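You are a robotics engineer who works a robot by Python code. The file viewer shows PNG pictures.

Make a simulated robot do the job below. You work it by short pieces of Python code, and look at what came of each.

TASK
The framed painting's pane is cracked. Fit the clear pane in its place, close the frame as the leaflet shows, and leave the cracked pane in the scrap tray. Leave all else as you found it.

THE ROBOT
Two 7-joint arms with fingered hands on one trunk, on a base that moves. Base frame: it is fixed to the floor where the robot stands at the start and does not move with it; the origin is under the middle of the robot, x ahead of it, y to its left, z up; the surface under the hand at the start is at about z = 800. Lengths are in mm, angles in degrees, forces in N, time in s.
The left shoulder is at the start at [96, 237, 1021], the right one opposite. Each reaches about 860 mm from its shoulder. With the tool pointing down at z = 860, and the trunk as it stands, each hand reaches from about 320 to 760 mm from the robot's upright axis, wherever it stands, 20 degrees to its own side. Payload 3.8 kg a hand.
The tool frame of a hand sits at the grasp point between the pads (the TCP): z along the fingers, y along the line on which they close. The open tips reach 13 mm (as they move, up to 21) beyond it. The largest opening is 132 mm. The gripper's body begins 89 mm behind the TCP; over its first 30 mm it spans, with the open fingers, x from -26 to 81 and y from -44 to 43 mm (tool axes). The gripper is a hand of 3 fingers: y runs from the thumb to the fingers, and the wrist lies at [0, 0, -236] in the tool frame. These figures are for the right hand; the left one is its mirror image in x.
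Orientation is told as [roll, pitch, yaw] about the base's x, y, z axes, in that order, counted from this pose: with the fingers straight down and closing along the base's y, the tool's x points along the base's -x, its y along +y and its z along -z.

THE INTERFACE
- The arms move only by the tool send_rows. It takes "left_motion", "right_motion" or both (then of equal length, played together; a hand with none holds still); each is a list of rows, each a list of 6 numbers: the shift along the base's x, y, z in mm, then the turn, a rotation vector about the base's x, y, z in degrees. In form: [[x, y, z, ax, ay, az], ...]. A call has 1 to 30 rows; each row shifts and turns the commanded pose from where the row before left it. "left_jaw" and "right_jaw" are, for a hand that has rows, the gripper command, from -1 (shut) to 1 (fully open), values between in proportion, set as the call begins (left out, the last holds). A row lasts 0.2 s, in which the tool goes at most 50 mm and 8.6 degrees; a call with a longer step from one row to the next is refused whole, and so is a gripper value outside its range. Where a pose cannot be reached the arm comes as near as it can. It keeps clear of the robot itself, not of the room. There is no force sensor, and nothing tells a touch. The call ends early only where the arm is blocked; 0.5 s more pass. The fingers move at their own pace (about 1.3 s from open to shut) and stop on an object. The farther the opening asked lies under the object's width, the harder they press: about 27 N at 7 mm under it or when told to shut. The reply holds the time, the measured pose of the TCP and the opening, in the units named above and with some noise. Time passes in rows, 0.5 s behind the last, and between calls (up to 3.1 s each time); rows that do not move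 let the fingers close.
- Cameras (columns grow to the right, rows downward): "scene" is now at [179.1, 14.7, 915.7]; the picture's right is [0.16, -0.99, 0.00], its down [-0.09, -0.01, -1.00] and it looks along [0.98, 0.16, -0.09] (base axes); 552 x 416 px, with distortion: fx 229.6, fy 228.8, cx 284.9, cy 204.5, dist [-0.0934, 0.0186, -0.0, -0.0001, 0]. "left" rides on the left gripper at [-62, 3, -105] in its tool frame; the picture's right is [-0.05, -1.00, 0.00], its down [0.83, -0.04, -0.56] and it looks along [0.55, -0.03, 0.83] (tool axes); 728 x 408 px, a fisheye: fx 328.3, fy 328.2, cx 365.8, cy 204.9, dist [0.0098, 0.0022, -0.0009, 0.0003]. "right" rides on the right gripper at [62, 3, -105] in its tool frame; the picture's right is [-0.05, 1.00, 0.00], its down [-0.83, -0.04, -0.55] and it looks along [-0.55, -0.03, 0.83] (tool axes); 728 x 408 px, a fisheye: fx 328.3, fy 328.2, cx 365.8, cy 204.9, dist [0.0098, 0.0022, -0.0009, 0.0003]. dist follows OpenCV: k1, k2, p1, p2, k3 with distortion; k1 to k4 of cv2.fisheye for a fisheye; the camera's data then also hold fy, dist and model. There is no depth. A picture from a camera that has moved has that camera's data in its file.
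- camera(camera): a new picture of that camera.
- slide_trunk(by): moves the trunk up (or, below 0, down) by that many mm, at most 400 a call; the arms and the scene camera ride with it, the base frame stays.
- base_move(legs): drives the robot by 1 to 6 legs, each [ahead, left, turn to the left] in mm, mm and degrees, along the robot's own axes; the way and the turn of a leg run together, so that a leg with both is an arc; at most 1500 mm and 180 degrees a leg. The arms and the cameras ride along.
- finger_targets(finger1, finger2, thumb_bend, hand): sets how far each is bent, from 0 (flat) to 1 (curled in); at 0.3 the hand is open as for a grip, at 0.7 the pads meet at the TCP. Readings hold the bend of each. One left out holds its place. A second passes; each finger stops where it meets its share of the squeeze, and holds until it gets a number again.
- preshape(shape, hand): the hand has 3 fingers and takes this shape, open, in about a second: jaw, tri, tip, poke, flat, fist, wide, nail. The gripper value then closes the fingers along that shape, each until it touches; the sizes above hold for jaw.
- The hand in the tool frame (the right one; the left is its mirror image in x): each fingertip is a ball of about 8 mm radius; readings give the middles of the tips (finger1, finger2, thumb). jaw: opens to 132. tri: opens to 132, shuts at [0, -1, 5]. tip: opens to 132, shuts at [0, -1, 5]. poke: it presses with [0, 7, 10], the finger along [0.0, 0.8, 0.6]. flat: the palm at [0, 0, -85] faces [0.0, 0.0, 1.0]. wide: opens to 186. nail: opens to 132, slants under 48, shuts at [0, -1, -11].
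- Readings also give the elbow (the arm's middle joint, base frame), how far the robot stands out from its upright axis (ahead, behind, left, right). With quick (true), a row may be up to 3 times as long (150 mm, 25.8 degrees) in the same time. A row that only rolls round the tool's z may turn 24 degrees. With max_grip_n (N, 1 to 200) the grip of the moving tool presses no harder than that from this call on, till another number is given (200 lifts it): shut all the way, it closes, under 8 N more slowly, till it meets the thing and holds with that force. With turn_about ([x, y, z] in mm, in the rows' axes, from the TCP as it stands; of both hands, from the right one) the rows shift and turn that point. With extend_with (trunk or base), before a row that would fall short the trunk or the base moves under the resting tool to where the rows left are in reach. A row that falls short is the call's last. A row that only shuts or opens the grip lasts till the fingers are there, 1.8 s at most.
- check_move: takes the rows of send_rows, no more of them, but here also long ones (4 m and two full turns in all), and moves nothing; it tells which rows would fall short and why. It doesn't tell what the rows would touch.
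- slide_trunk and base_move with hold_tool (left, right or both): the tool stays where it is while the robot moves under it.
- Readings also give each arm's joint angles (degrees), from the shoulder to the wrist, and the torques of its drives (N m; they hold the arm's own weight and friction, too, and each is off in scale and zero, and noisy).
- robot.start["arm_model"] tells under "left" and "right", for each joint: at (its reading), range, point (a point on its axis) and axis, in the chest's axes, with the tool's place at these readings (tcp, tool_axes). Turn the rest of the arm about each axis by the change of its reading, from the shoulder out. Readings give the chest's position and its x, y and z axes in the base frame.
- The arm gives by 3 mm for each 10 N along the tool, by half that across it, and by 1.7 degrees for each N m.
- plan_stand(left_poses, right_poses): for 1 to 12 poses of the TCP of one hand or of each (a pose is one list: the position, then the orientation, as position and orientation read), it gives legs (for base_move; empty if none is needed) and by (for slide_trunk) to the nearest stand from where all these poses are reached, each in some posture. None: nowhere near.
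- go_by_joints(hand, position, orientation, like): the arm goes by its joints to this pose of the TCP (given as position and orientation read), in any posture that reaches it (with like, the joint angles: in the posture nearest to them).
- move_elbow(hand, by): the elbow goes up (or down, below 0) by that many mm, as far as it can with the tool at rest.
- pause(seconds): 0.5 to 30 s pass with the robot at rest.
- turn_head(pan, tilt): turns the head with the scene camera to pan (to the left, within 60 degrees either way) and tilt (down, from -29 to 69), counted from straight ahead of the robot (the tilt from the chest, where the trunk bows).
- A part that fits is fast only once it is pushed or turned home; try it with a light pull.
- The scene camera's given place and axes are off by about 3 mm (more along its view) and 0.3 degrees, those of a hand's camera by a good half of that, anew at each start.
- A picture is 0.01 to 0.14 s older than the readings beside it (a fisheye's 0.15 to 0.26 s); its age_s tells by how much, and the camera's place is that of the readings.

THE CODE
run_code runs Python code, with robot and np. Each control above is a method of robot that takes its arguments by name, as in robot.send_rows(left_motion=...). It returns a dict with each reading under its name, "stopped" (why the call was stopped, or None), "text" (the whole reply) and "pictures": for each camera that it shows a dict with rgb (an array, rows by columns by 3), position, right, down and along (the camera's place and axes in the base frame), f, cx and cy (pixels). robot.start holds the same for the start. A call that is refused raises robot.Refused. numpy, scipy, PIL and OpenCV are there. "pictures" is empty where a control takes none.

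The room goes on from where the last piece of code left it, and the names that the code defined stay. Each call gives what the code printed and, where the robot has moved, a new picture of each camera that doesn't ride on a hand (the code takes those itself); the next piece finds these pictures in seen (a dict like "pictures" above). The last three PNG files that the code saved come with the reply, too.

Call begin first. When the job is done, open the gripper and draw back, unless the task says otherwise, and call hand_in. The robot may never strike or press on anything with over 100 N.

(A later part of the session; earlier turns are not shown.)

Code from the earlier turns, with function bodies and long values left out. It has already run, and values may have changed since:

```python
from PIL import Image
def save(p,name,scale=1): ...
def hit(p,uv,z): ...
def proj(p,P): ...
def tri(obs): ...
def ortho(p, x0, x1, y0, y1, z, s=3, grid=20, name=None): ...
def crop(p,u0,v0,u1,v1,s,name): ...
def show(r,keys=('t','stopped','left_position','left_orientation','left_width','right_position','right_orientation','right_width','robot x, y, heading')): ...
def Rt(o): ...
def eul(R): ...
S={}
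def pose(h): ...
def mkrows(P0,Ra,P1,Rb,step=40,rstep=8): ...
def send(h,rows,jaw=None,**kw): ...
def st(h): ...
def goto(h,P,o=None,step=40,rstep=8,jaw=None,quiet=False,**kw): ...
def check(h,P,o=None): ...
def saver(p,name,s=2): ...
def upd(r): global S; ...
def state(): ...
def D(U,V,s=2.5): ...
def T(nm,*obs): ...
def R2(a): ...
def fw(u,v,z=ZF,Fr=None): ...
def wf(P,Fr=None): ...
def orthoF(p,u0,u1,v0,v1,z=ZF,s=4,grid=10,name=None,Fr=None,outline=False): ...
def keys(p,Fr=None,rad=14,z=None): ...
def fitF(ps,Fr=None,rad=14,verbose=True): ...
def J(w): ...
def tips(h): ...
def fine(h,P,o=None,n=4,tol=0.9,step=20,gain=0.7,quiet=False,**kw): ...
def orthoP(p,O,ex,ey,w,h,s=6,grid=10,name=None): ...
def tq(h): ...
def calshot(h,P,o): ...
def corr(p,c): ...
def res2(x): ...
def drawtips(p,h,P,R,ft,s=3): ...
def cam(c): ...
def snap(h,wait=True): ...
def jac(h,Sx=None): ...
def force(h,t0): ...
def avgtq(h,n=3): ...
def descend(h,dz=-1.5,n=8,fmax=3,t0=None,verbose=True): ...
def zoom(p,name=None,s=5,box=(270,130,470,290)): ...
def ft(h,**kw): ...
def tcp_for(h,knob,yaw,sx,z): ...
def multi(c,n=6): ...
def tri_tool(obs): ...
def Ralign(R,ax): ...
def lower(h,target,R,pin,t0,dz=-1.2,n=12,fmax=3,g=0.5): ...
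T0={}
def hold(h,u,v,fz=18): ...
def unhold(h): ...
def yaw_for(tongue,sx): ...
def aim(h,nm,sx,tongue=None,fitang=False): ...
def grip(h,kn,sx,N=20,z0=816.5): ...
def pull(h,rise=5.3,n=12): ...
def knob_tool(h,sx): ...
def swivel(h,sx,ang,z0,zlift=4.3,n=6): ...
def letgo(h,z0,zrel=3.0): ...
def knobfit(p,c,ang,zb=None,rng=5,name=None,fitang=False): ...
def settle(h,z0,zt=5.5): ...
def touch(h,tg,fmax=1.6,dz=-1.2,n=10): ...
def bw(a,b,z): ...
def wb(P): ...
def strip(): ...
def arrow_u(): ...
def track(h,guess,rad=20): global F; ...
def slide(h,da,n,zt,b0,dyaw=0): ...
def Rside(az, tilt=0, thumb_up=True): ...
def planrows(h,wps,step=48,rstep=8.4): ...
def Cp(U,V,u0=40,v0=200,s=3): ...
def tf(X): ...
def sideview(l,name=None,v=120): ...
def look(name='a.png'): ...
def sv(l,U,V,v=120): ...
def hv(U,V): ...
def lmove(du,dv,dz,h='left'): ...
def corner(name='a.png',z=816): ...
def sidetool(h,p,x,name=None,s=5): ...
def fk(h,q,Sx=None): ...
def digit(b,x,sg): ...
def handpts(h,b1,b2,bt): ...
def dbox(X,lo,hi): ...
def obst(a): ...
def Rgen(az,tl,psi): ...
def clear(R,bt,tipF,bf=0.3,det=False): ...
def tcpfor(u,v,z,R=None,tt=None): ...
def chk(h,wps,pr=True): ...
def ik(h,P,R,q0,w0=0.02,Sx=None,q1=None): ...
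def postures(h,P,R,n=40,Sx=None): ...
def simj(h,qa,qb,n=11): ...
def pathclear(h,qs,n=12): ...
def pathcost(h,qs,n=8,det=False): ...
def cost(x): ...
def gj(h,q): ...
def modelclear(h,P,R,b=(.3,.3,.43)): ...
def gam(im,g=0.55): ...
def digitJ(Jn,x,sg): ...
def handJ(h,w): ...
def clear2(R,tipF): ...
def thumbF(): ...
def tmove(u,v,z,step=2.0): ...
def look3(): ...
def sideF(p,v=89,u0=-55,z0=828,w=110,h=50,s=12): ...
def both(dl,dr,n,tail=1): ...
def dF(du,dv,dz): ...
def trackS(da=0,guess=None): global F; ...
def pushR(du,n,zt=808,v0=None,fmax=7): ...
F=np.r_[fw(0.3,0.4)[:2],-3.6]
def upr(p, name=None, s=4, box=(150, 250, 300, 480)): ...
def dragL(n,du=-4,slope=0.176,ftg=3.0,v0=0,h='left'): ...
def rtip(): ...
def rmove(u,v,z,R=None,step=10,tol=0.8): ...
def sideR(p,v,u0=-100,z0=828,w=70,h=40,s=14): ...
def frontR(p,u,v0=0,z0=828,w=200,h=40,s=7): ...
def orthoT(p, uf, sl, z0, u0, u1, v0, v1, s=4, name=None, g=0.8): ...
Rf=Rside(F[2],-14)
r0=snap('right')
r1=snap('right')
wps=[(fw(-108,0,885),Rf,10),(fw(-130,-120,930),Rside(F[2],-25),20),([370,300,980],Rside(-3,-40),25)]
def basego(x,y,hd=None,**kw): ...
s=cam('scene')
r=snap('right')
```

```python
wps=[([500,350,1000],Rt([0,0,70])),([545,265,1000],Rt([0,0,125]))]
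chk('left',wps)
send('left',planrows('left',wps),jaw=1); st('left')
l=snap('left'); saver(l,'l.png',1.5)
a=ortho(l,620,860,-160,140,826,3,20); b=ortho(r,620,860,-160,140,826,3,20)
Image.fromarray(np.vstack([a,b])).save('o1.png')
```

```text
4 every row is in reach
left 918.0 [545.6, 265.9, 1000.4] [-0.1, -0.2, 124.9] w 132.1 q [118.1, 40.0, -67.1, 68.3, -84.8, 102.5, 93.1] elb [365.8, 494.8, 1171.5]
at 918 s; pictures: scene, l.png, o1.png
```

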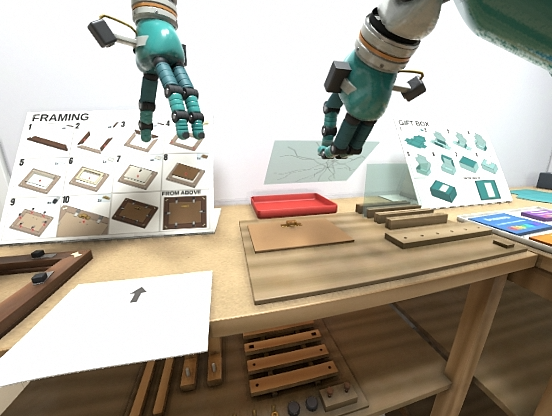

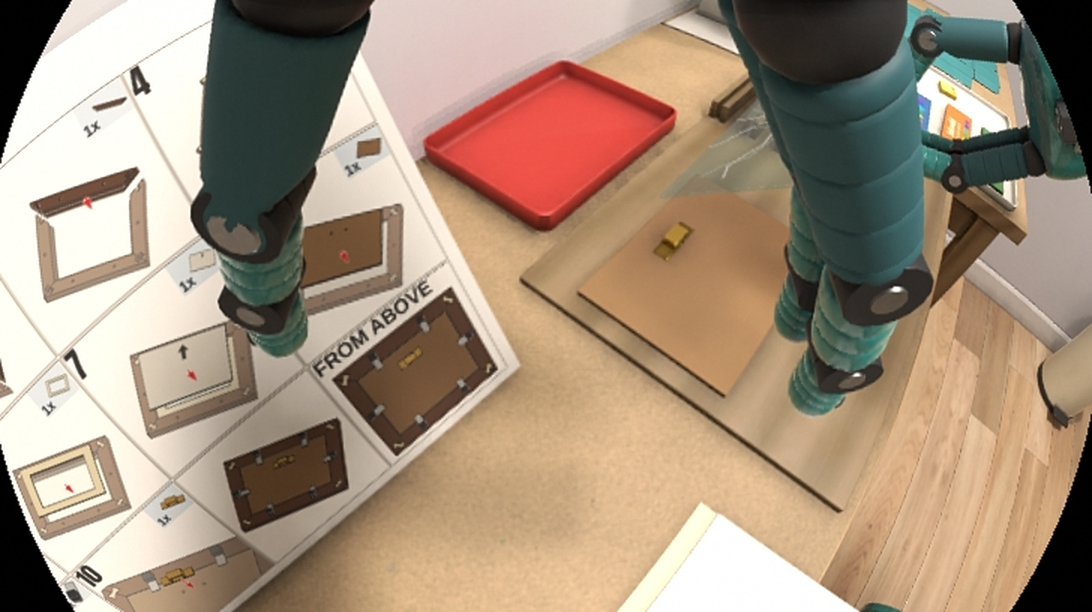

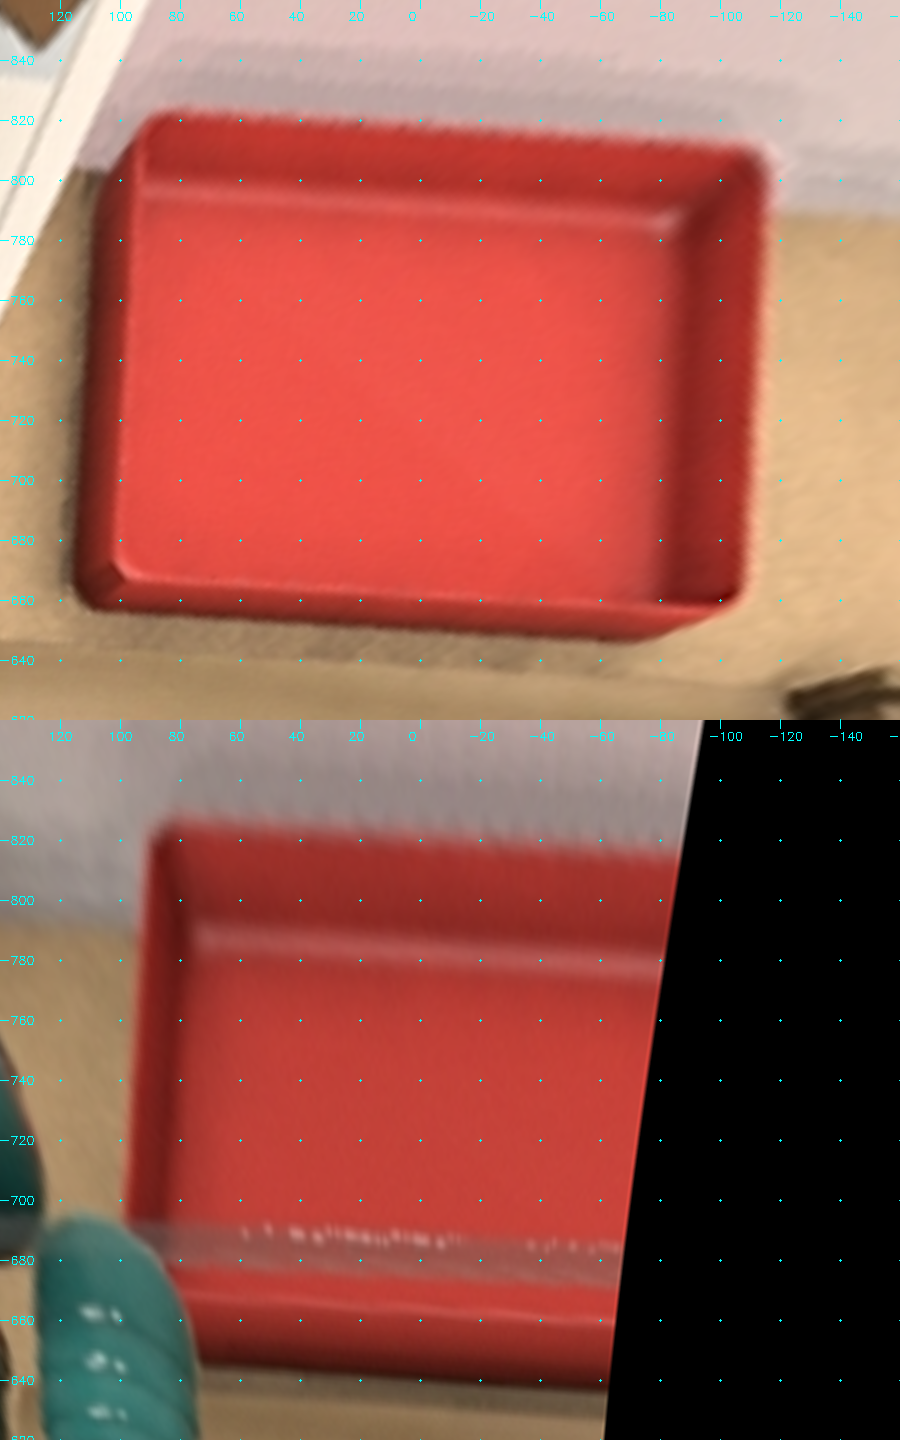

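```python
Tr=np.array([741,-7.5,-3.4])
def tw(t,v,z): return fw(t,v,z,Fr=Tr)
def pinch_tcp(Pp,R): return np.array(Pp)-R@np.array([0,0,4.6])
Rt38=Rside(Tr[2],-38)
def arc(ang,tf_=21,L=116,z0=803): return tw(tf_-L*np.cos(np.radians(ang)),0,z0+1+L*np.sin(np.radians(ang)))
wps=[(pinch_tcp(arc(38)+[-20,0,60],Rt38),Rt38,25),(pinch_tcp(arc(38)+[0,0,12],Rt38),Rt38,12)]
chk('right',[w[:2] for w in wps]+[(pinch_tcp(arc(16),Rt38),Rt38)])
send('right',planrows('right',wps,rstep=3)); st('right')
l=snap('left'); Image.fromarray(zoom(l,None,4,(250,20,560,220))).save('l.png'); r=cam('right'); upr(r,'r.png',2.5,(0,200,408,560));
```

```text
4 every row is in reach
right 921.4 [666.0, -1.8, 890.6] [-52.1, 0.2, 86.7] w 0.1 q [79.6, 55.3, -51.3, 95.7, 30.5, -66.1, -118.1] elb [268.5, -203.9, 1015.8]
at 922 s; pictures: scene, l.png, r.png
```

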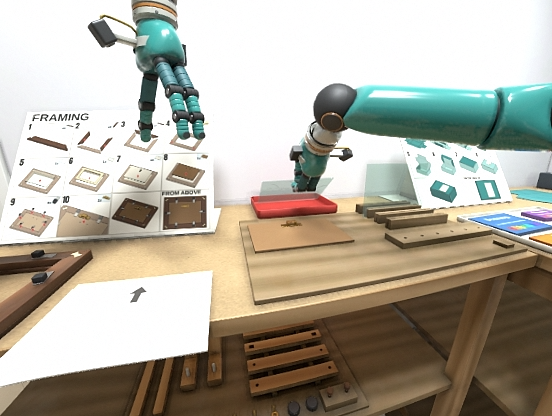

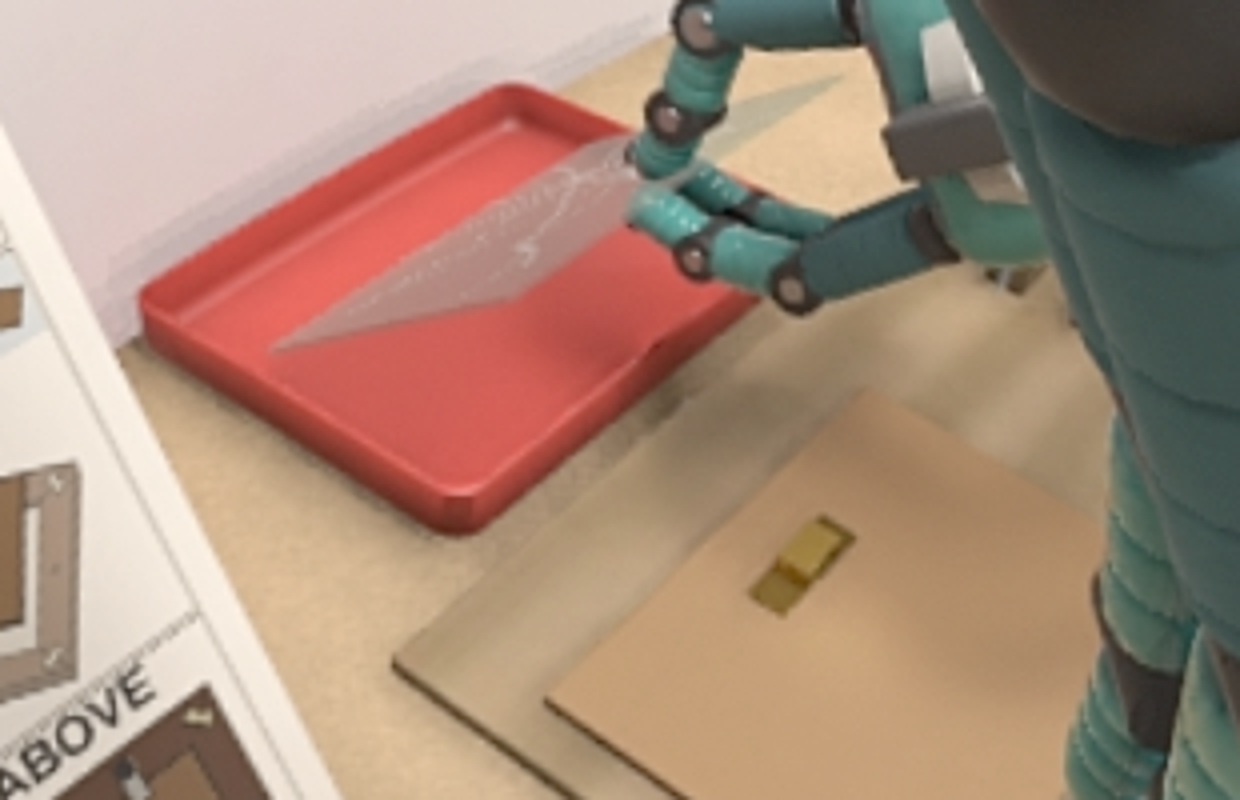

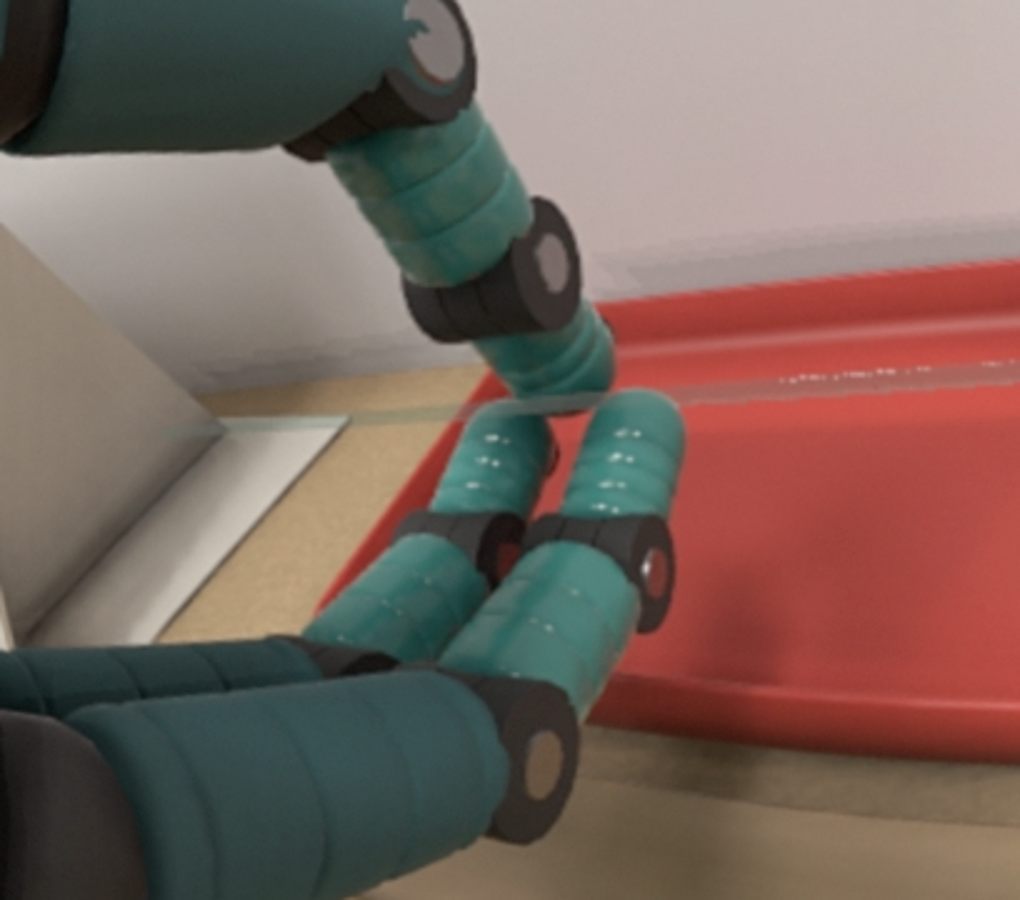

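```python
T0['right']=avgtq('right',1)
wps=[]
for ang,tl in ((38,-38),(32,-37),(26,-36),(21,-35),(17,-35)):
    R_=Rside(Tr[2],tl); wps.append((pinch_tcp(arc(ang),R_),R_,3.5))
send('right',planrows('right',wps,rstep=2)+[[0]*6]); st('right'); print(force('right',T0['right']),[np.r_[wf(t,Tr),t[2]].round(1) for t in tips('right')])
l=snap('left'); Image.fromarray(zoom(l,None,4,(250,20,560,220))).save('l.png'); r=cam('right'); upr(r,'r.png',2.5,(0,200,408,560));
```

```text
right 926.5 [649.4, -1.3, 841.1] [-54.8, -0.2, 86.7] w 0.1 q [72.5, 54.6, -52.6, 98.5, 20.1, -62.3, -111.5] elb [250.8, -209.9, 986.0]
[1.54 0.02 0.91] [array([-91.9, -10.9, 833.3]), array([-91.2,  13.5, 833.2]), array([-84.7,   0.5, 845.3])]
at 927 s; pictures: scene, l.png, r.png
```

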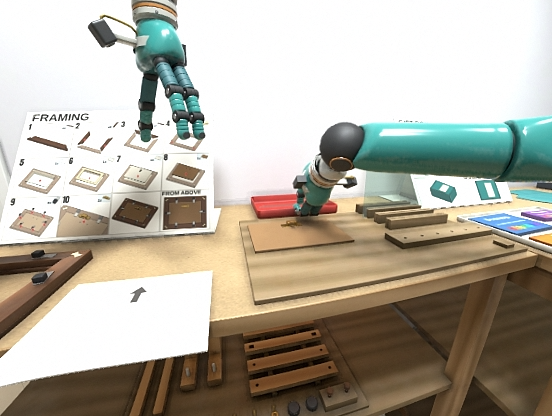

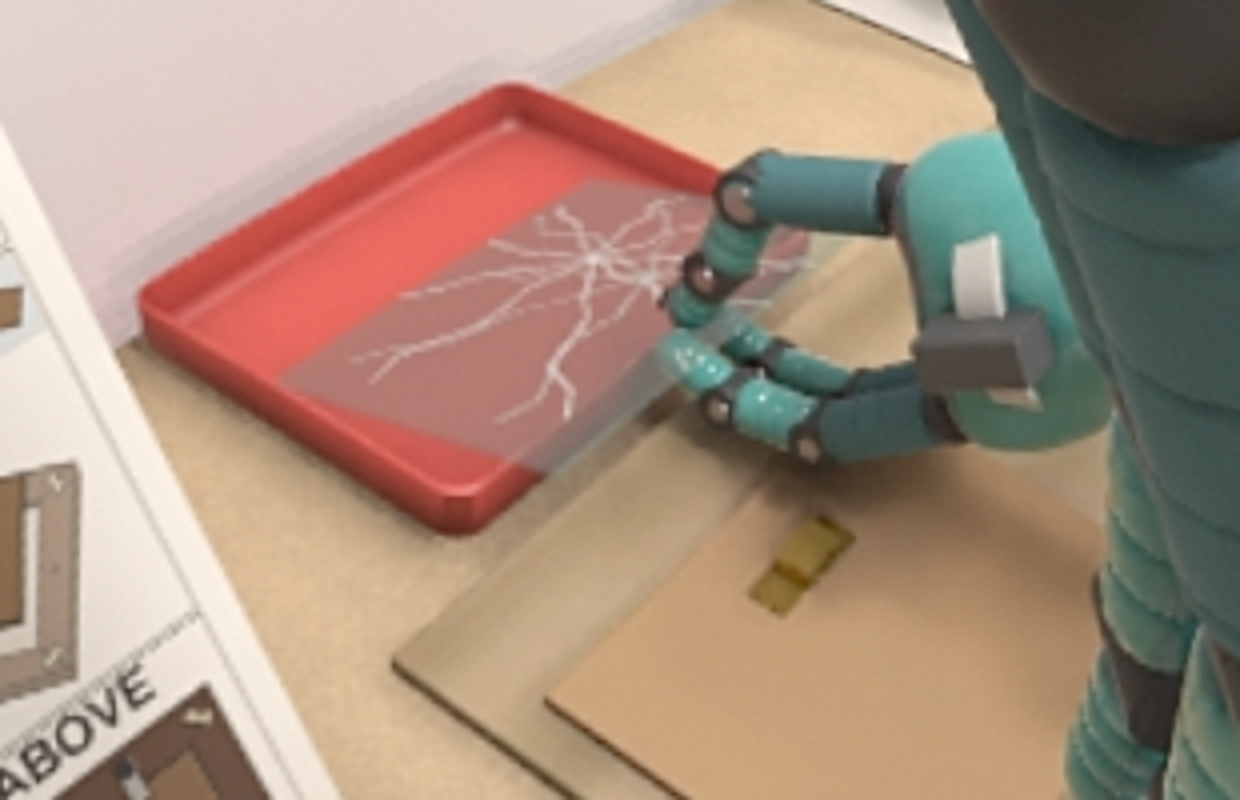

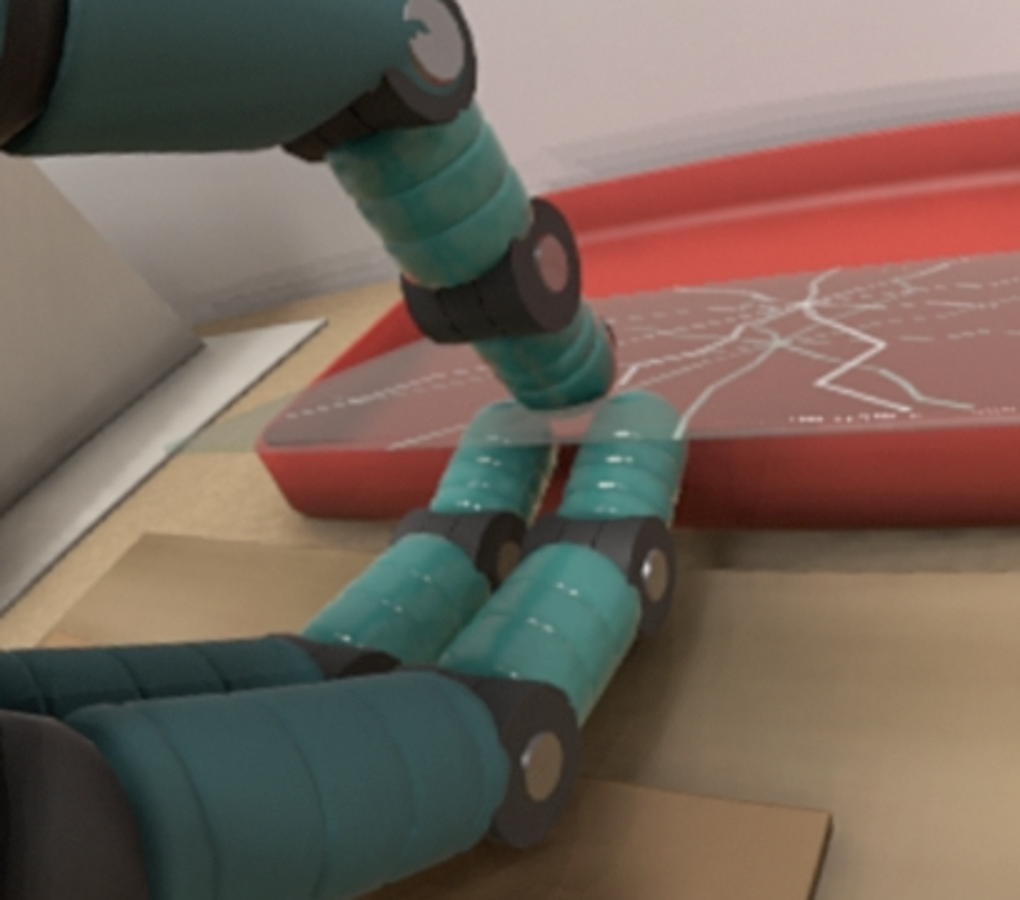

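```python
dT=lambda a,b,z: np.r_[R2(Tr[2])@[a,b],z]
send('right',[list(np.r_[dT(-0.3,0,-1.2),0,0,0])]*2+[[0]*6])
send('right',[[0]*6]*2,jaw=J(6)); send('right',[[0]*6]*3,jaw=J(14))
print([np.r_[wf(t,Tr),t[2]].round(1) for t in tips('right')])
l=snap('left'); a=zoom(l,None,3,(250,20,560,220))
send('right',[list(np.r_[dT(-3,-0.5,0),0,0,0])]*8+[[0]*6]); print([np.r_[wf(t,Tr),t[2]].round(1) for t in tips('right')])
l=snap('left'); Image.fromarray(np.vstack([a,zoom(l,None,3,(250,20,560,220))])).save('l.png'); r=cam('right'); upr(r,'r.png',2.5,(0,200,408,560));
```

```text
[array([-98. , -12.3, 823.2]), array([-98.3,  11. , 822.8]), array([-81.7,  -0.2, 849.4])]
[array([-121.2,  -15.6,  824.3]), array([-121.8,    8.4,  824.7]), array([-104.9,   -3.5,  850.5])]
at 935 s; pictures: scene, l.png, r.png
```

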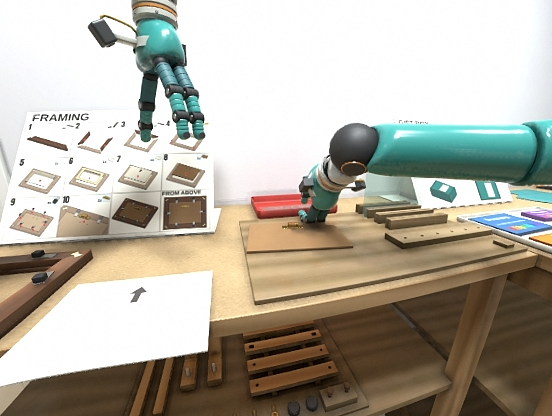

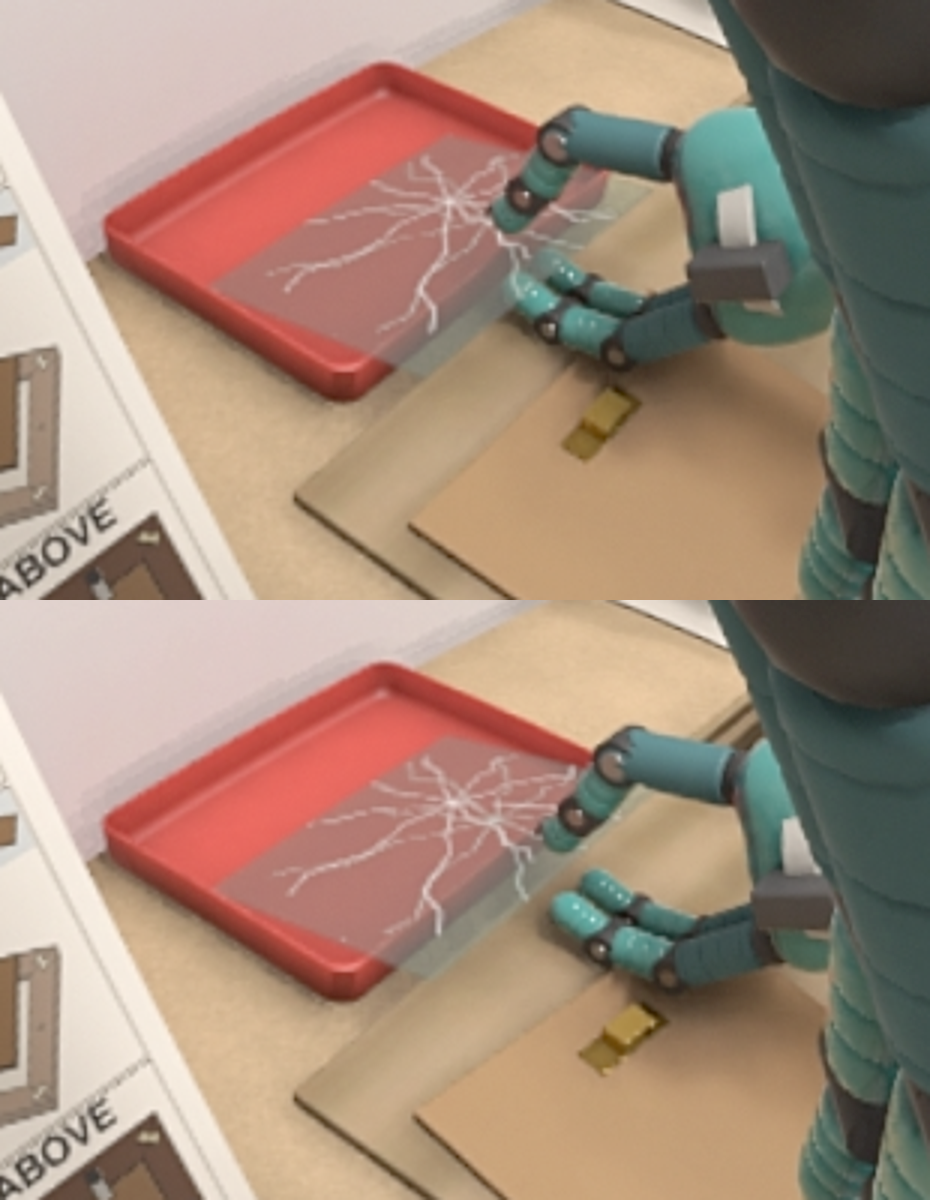

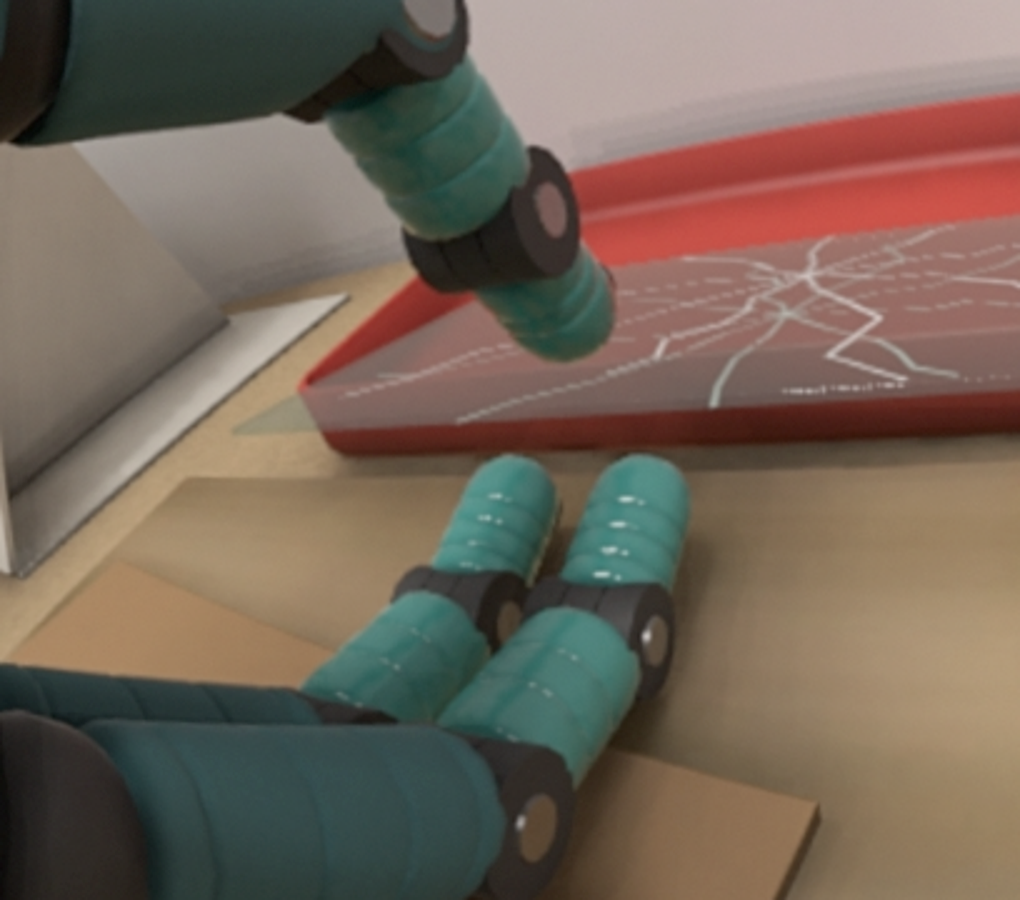

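```python
def rmoveT(t,v,z,R,step=6,n=3):
    tt=np.array(S['right_fingertips'])[:2].mean(0)
    fine('right',tw(t,v,z)-R@tt,R,step=step,n=n,quiet=True); m=tips('right')[:2].mean(0); print('tips',np.r_[wf(m,Tr),m[2]].round(1),force('right',T0['right']).round(1))
R50=Rside(Tr[2],-45)
send('right',[[0,0,3,0,0,0]]*3+[[0]*6],jaw=J(24))
rmoveT(-118,0,833,R50); T0['right']=avgtq('right',1)
rmoveT(-100,0,832,R50,step=4,n=2); rmoveT(-88,0,831.5,R50,step=3,n=2)
l=snap('left'); Image.fromarray(zoom(l,None,4,(250,20,560,220))).save('l.png'); r=cam('right'); upr(r,'r.png',2.5,(0,200,408,560));
```

```text
tips [-116.5    0.5  834.4] [0.1 0.6 1. ]
tips [-101.    -0.2  832.2] [-0.9 -0.6 -0. ]
tips [-89.6   0.6 831.2] [ 0.3 -0.2 -0.8]
at 949 s; pictures: scene, l.png, r.png
```

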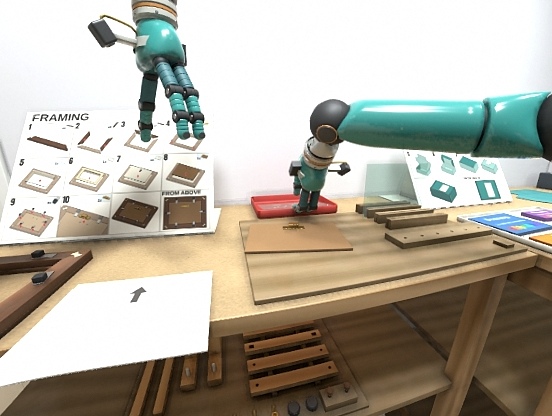

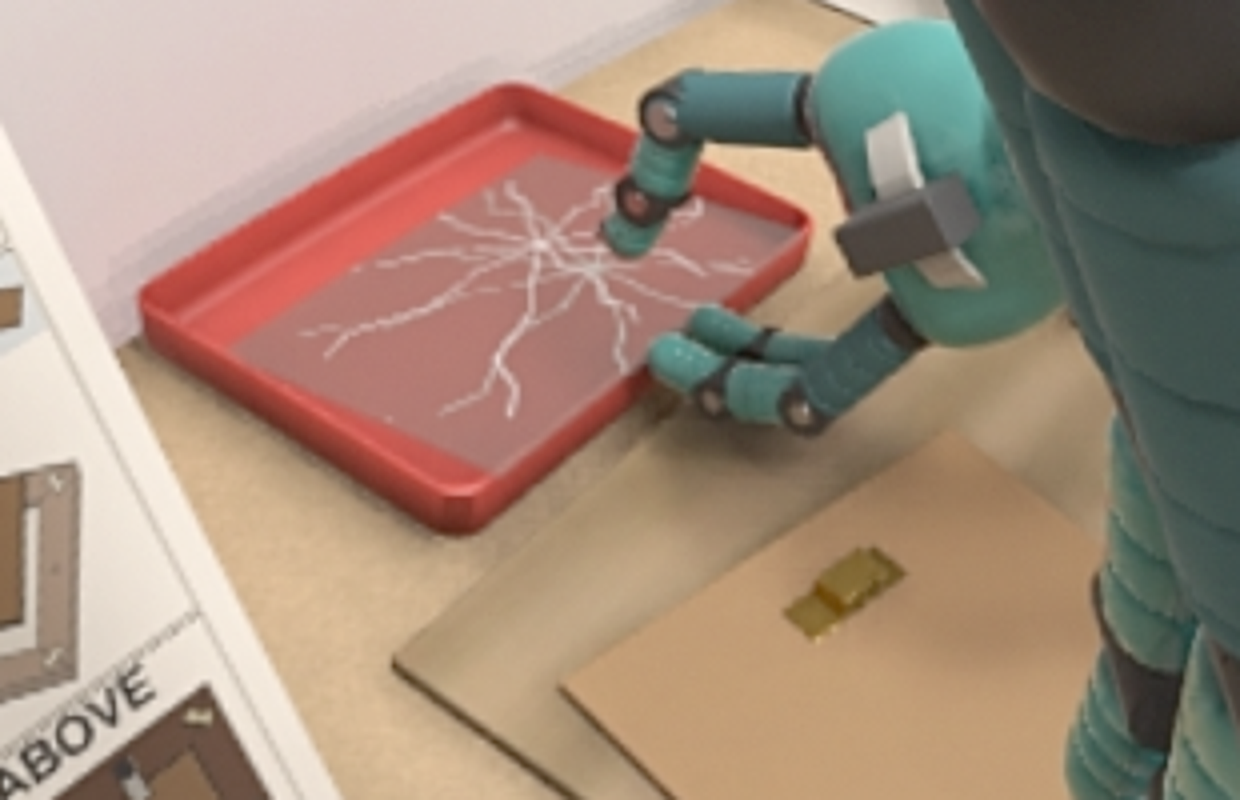

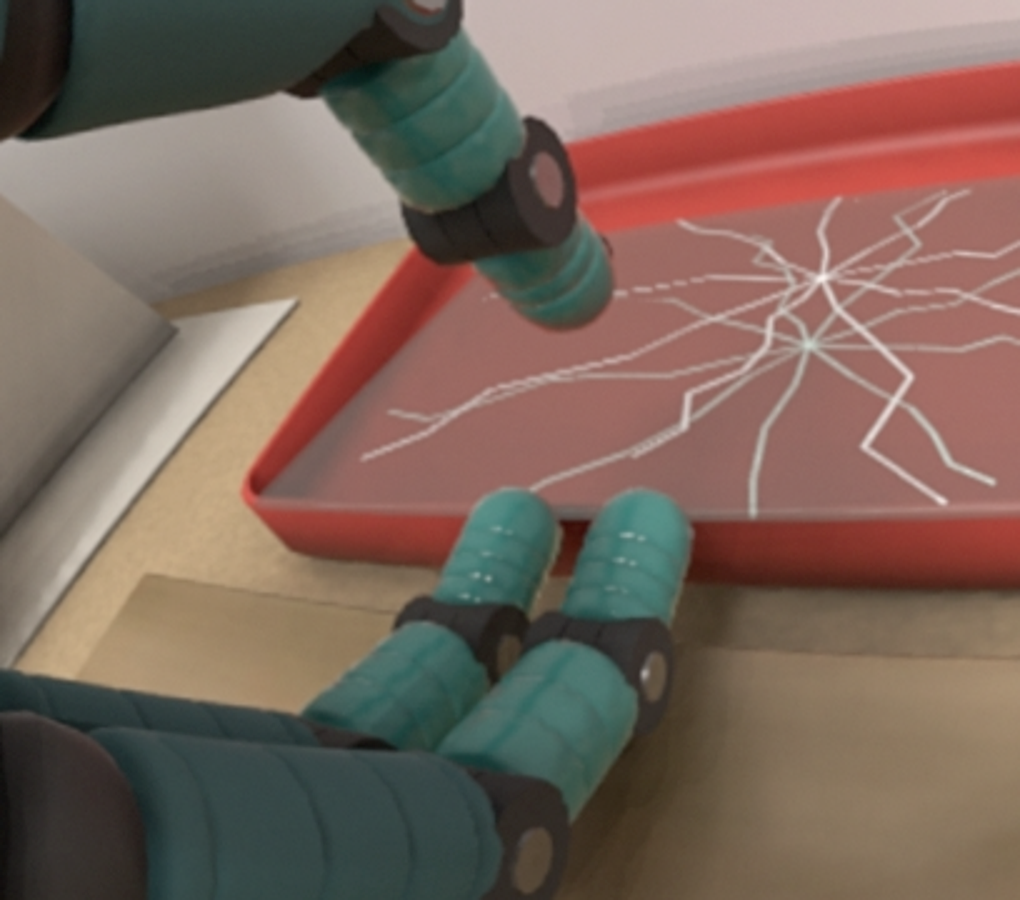

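```python
send('right',[list(np.r_[dT(1.0,0,0.2),0,0,0])]*6+[[0]*6]*2); m=tips('right')[:2].mean(0); print(np.r_[wf(m,Tr),m[2]].round(1),force('right',T0['right']).round(1))
l=snap('left'); Image.fromarray(zoom(l,None,4,(250,20,560,220))).save('l.png'); r=cam('right'); upr(r,'r.png',2.5,(0,200,408,560));
```

```text
[-82.7  -0.3 832.4] [ 1.7 -0.2 -1.4]
at 951 s; pictures: scene, l.png, r.png
```

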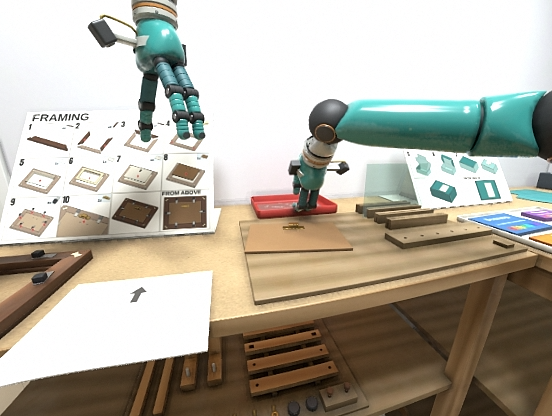

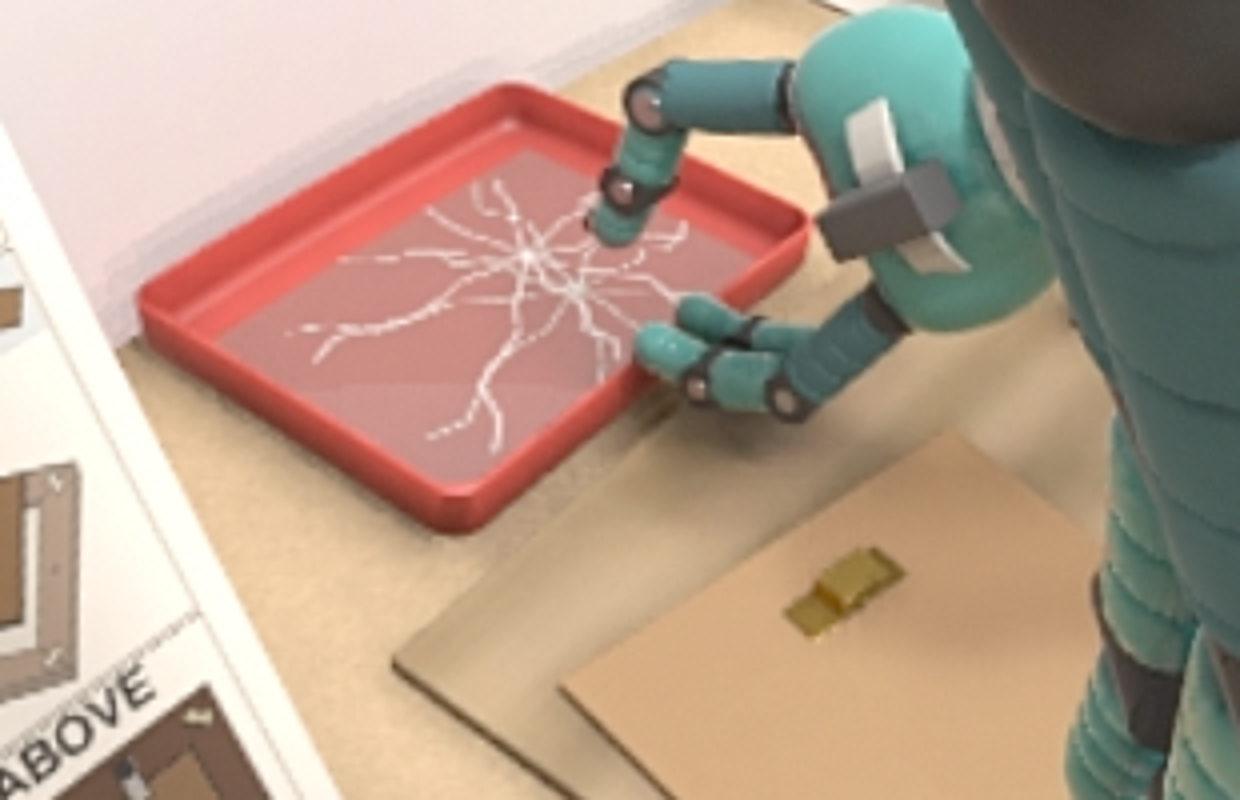

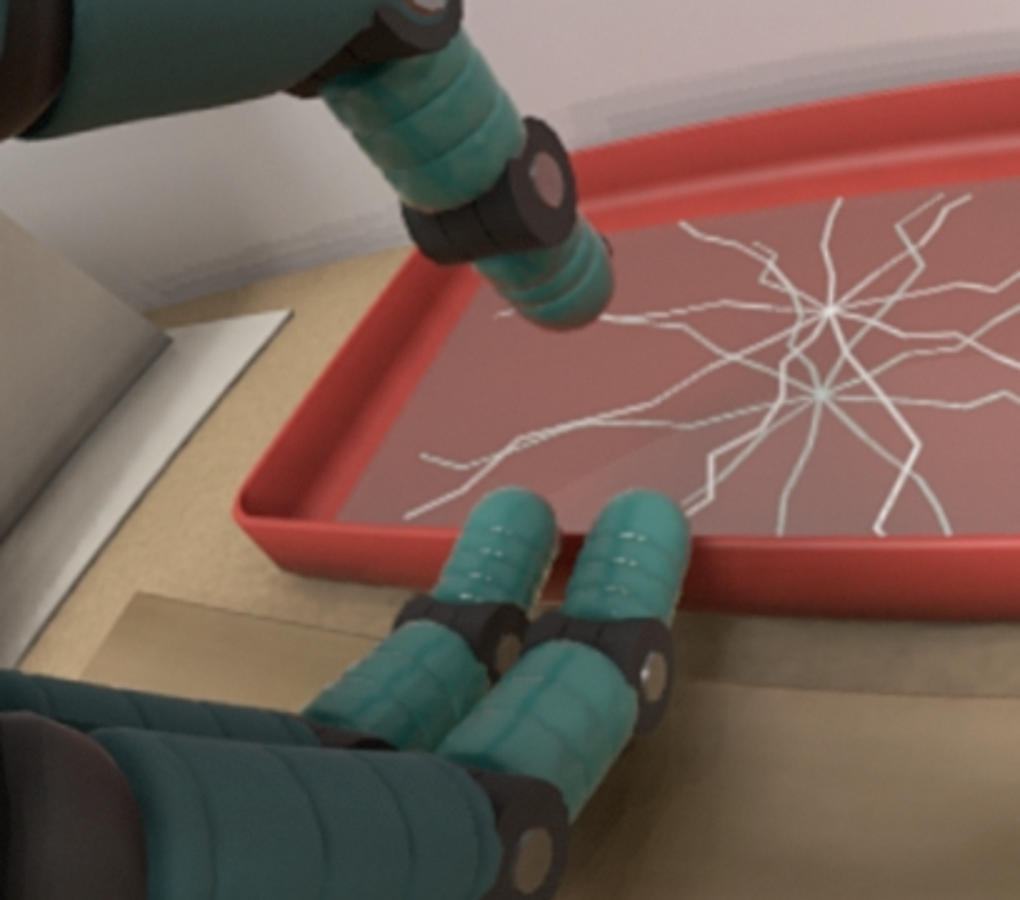

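```python
send('right',planrows('right',[(tw(-100,0,900),R50,15),([560,0,1010],Rside(-3.4,-70),35),([540,0,1030],Rt([0,0,86.6]),35)])); st('right')
goto('left',[480,330,1020],[0,0,110],quiet=True)
basego(-20,60)
wps=[([580,-235,1030],Rt([0,0,86.6]))]
chk('right',wps); send('right',planrows('right',wps,step=30),jaw=J(40)); st('right'); st('left')
upd(robot.turn_head(pan=-30,tilt=10))
s=cam('scene'); r=snap('right'); l=cam('left')
save(s,'s.png',2); saver(r,'r.png',1.5); saver(l,'l.png',1.5)
```

```text
right 953.5 [541.8, 0.7, 1028.1] [0.2, -0.1, 86.8] w 24.5 q [112.4, 55.6, -57.6, 72.2, 92.3, -110.1, -136.4] elb [308.6, -157.1, 1163.7]
base None [-25.1, 58.5, -3.0]
1 every row is in reach
right 958.1 [580.0, -235.2, 1029.8] [0.1, -0.1, 86.9] w 39.7 q [115.5, 59.4, -65.7, 62.5, 94.2, -106.6, -149.1] elb [312.9, -342.0, 1181.4]
left 958.1 [496.4, 157.4, 1019.1] [0.0, 0.0, 109.7] w 132.1 q [118.8, 57.1, -68.3, 92.6, -76.3, 101.2, 86.5] elb [353.2, 411.3, 1191.1]
at 960 s; pictures: scene, s.png, r.png, l.png
```

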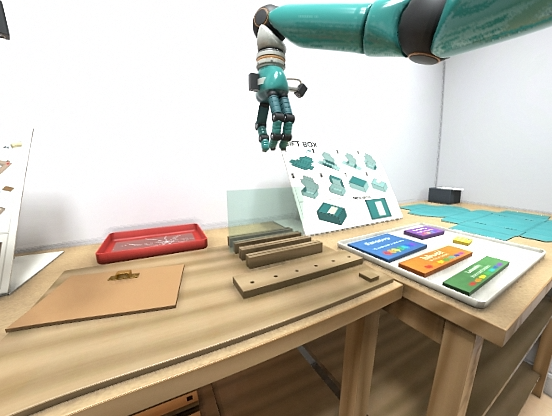

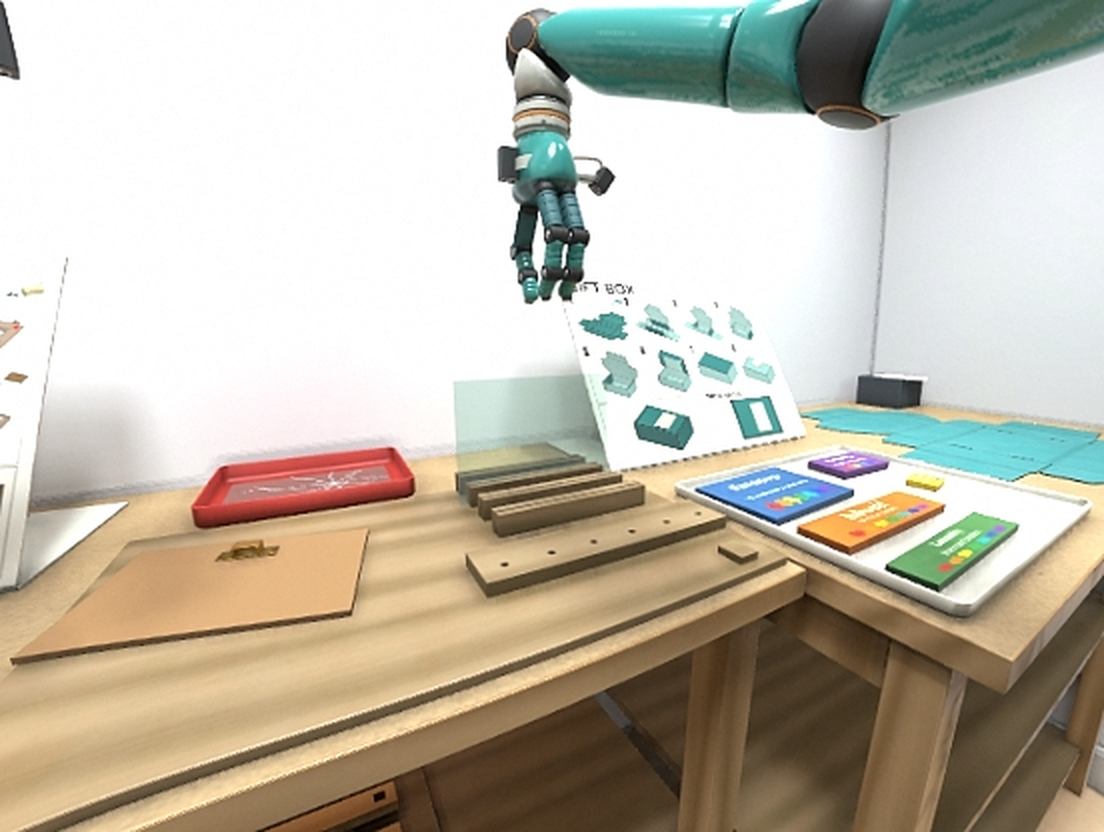

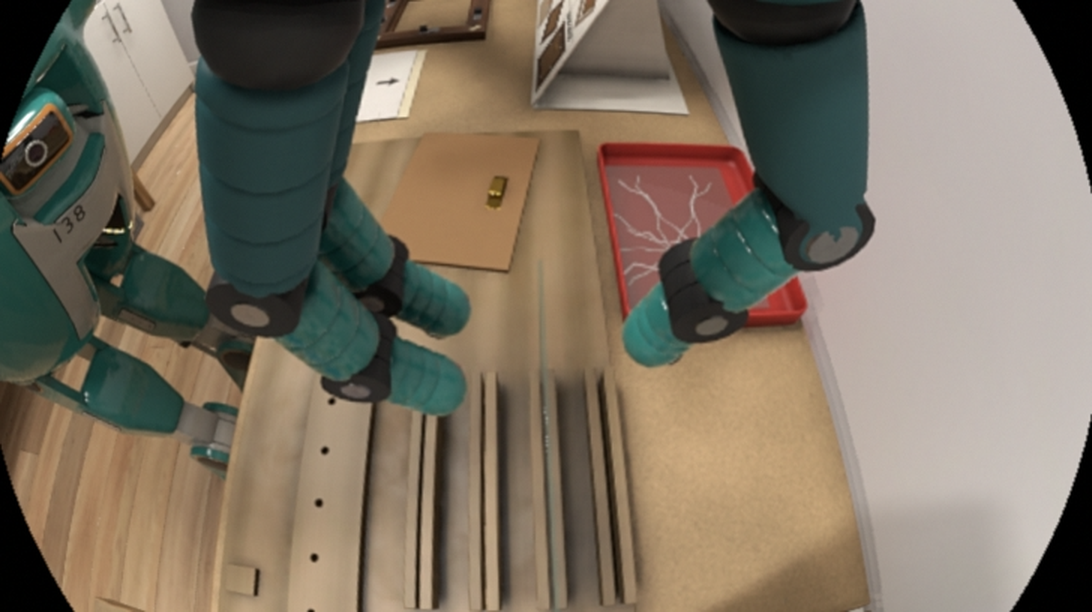

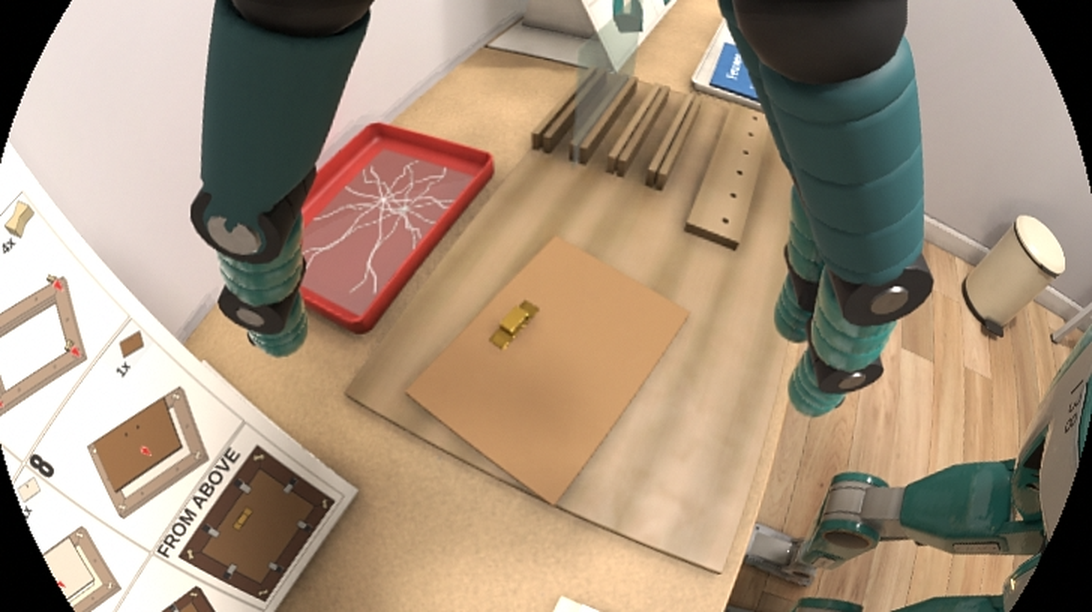

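```python
r1=multi('right',3)
Image.fromarray(gam(ortho(r1,550,620,-340,-130,936,6,10),0.8)).save('o1.png')
goto('right',[520,-270,1030],[0,0,60],step=30); r2=snap('right'); r2=multi('right',3); saver(r2,'r.png',1.5)
s=multi('scene',3)
ey=np.r_[R2(-3.4)@[0,-1],0]
a=orthoP(r2,[582,-240,880],ey,[0,0,1],240,170,4,10); b=orthoP(s,[582,-240,880],ey,[0,0,1],240,170,4,10)
Image.fromarray(np.vstack([a,b])).save('o2.png')
```

```text
right 961.0 [520.7, -271.9, 1028.6] [0.0, 0.0, 59.7] w 39.7 q [110.6, 72.9, -62.3, 81.4, 98.5, -106.5, -116.3] elb [263.1, -403.3, 1178.3]
at 961 s; pictures: scene, o1.png, r.png, o2.png
```

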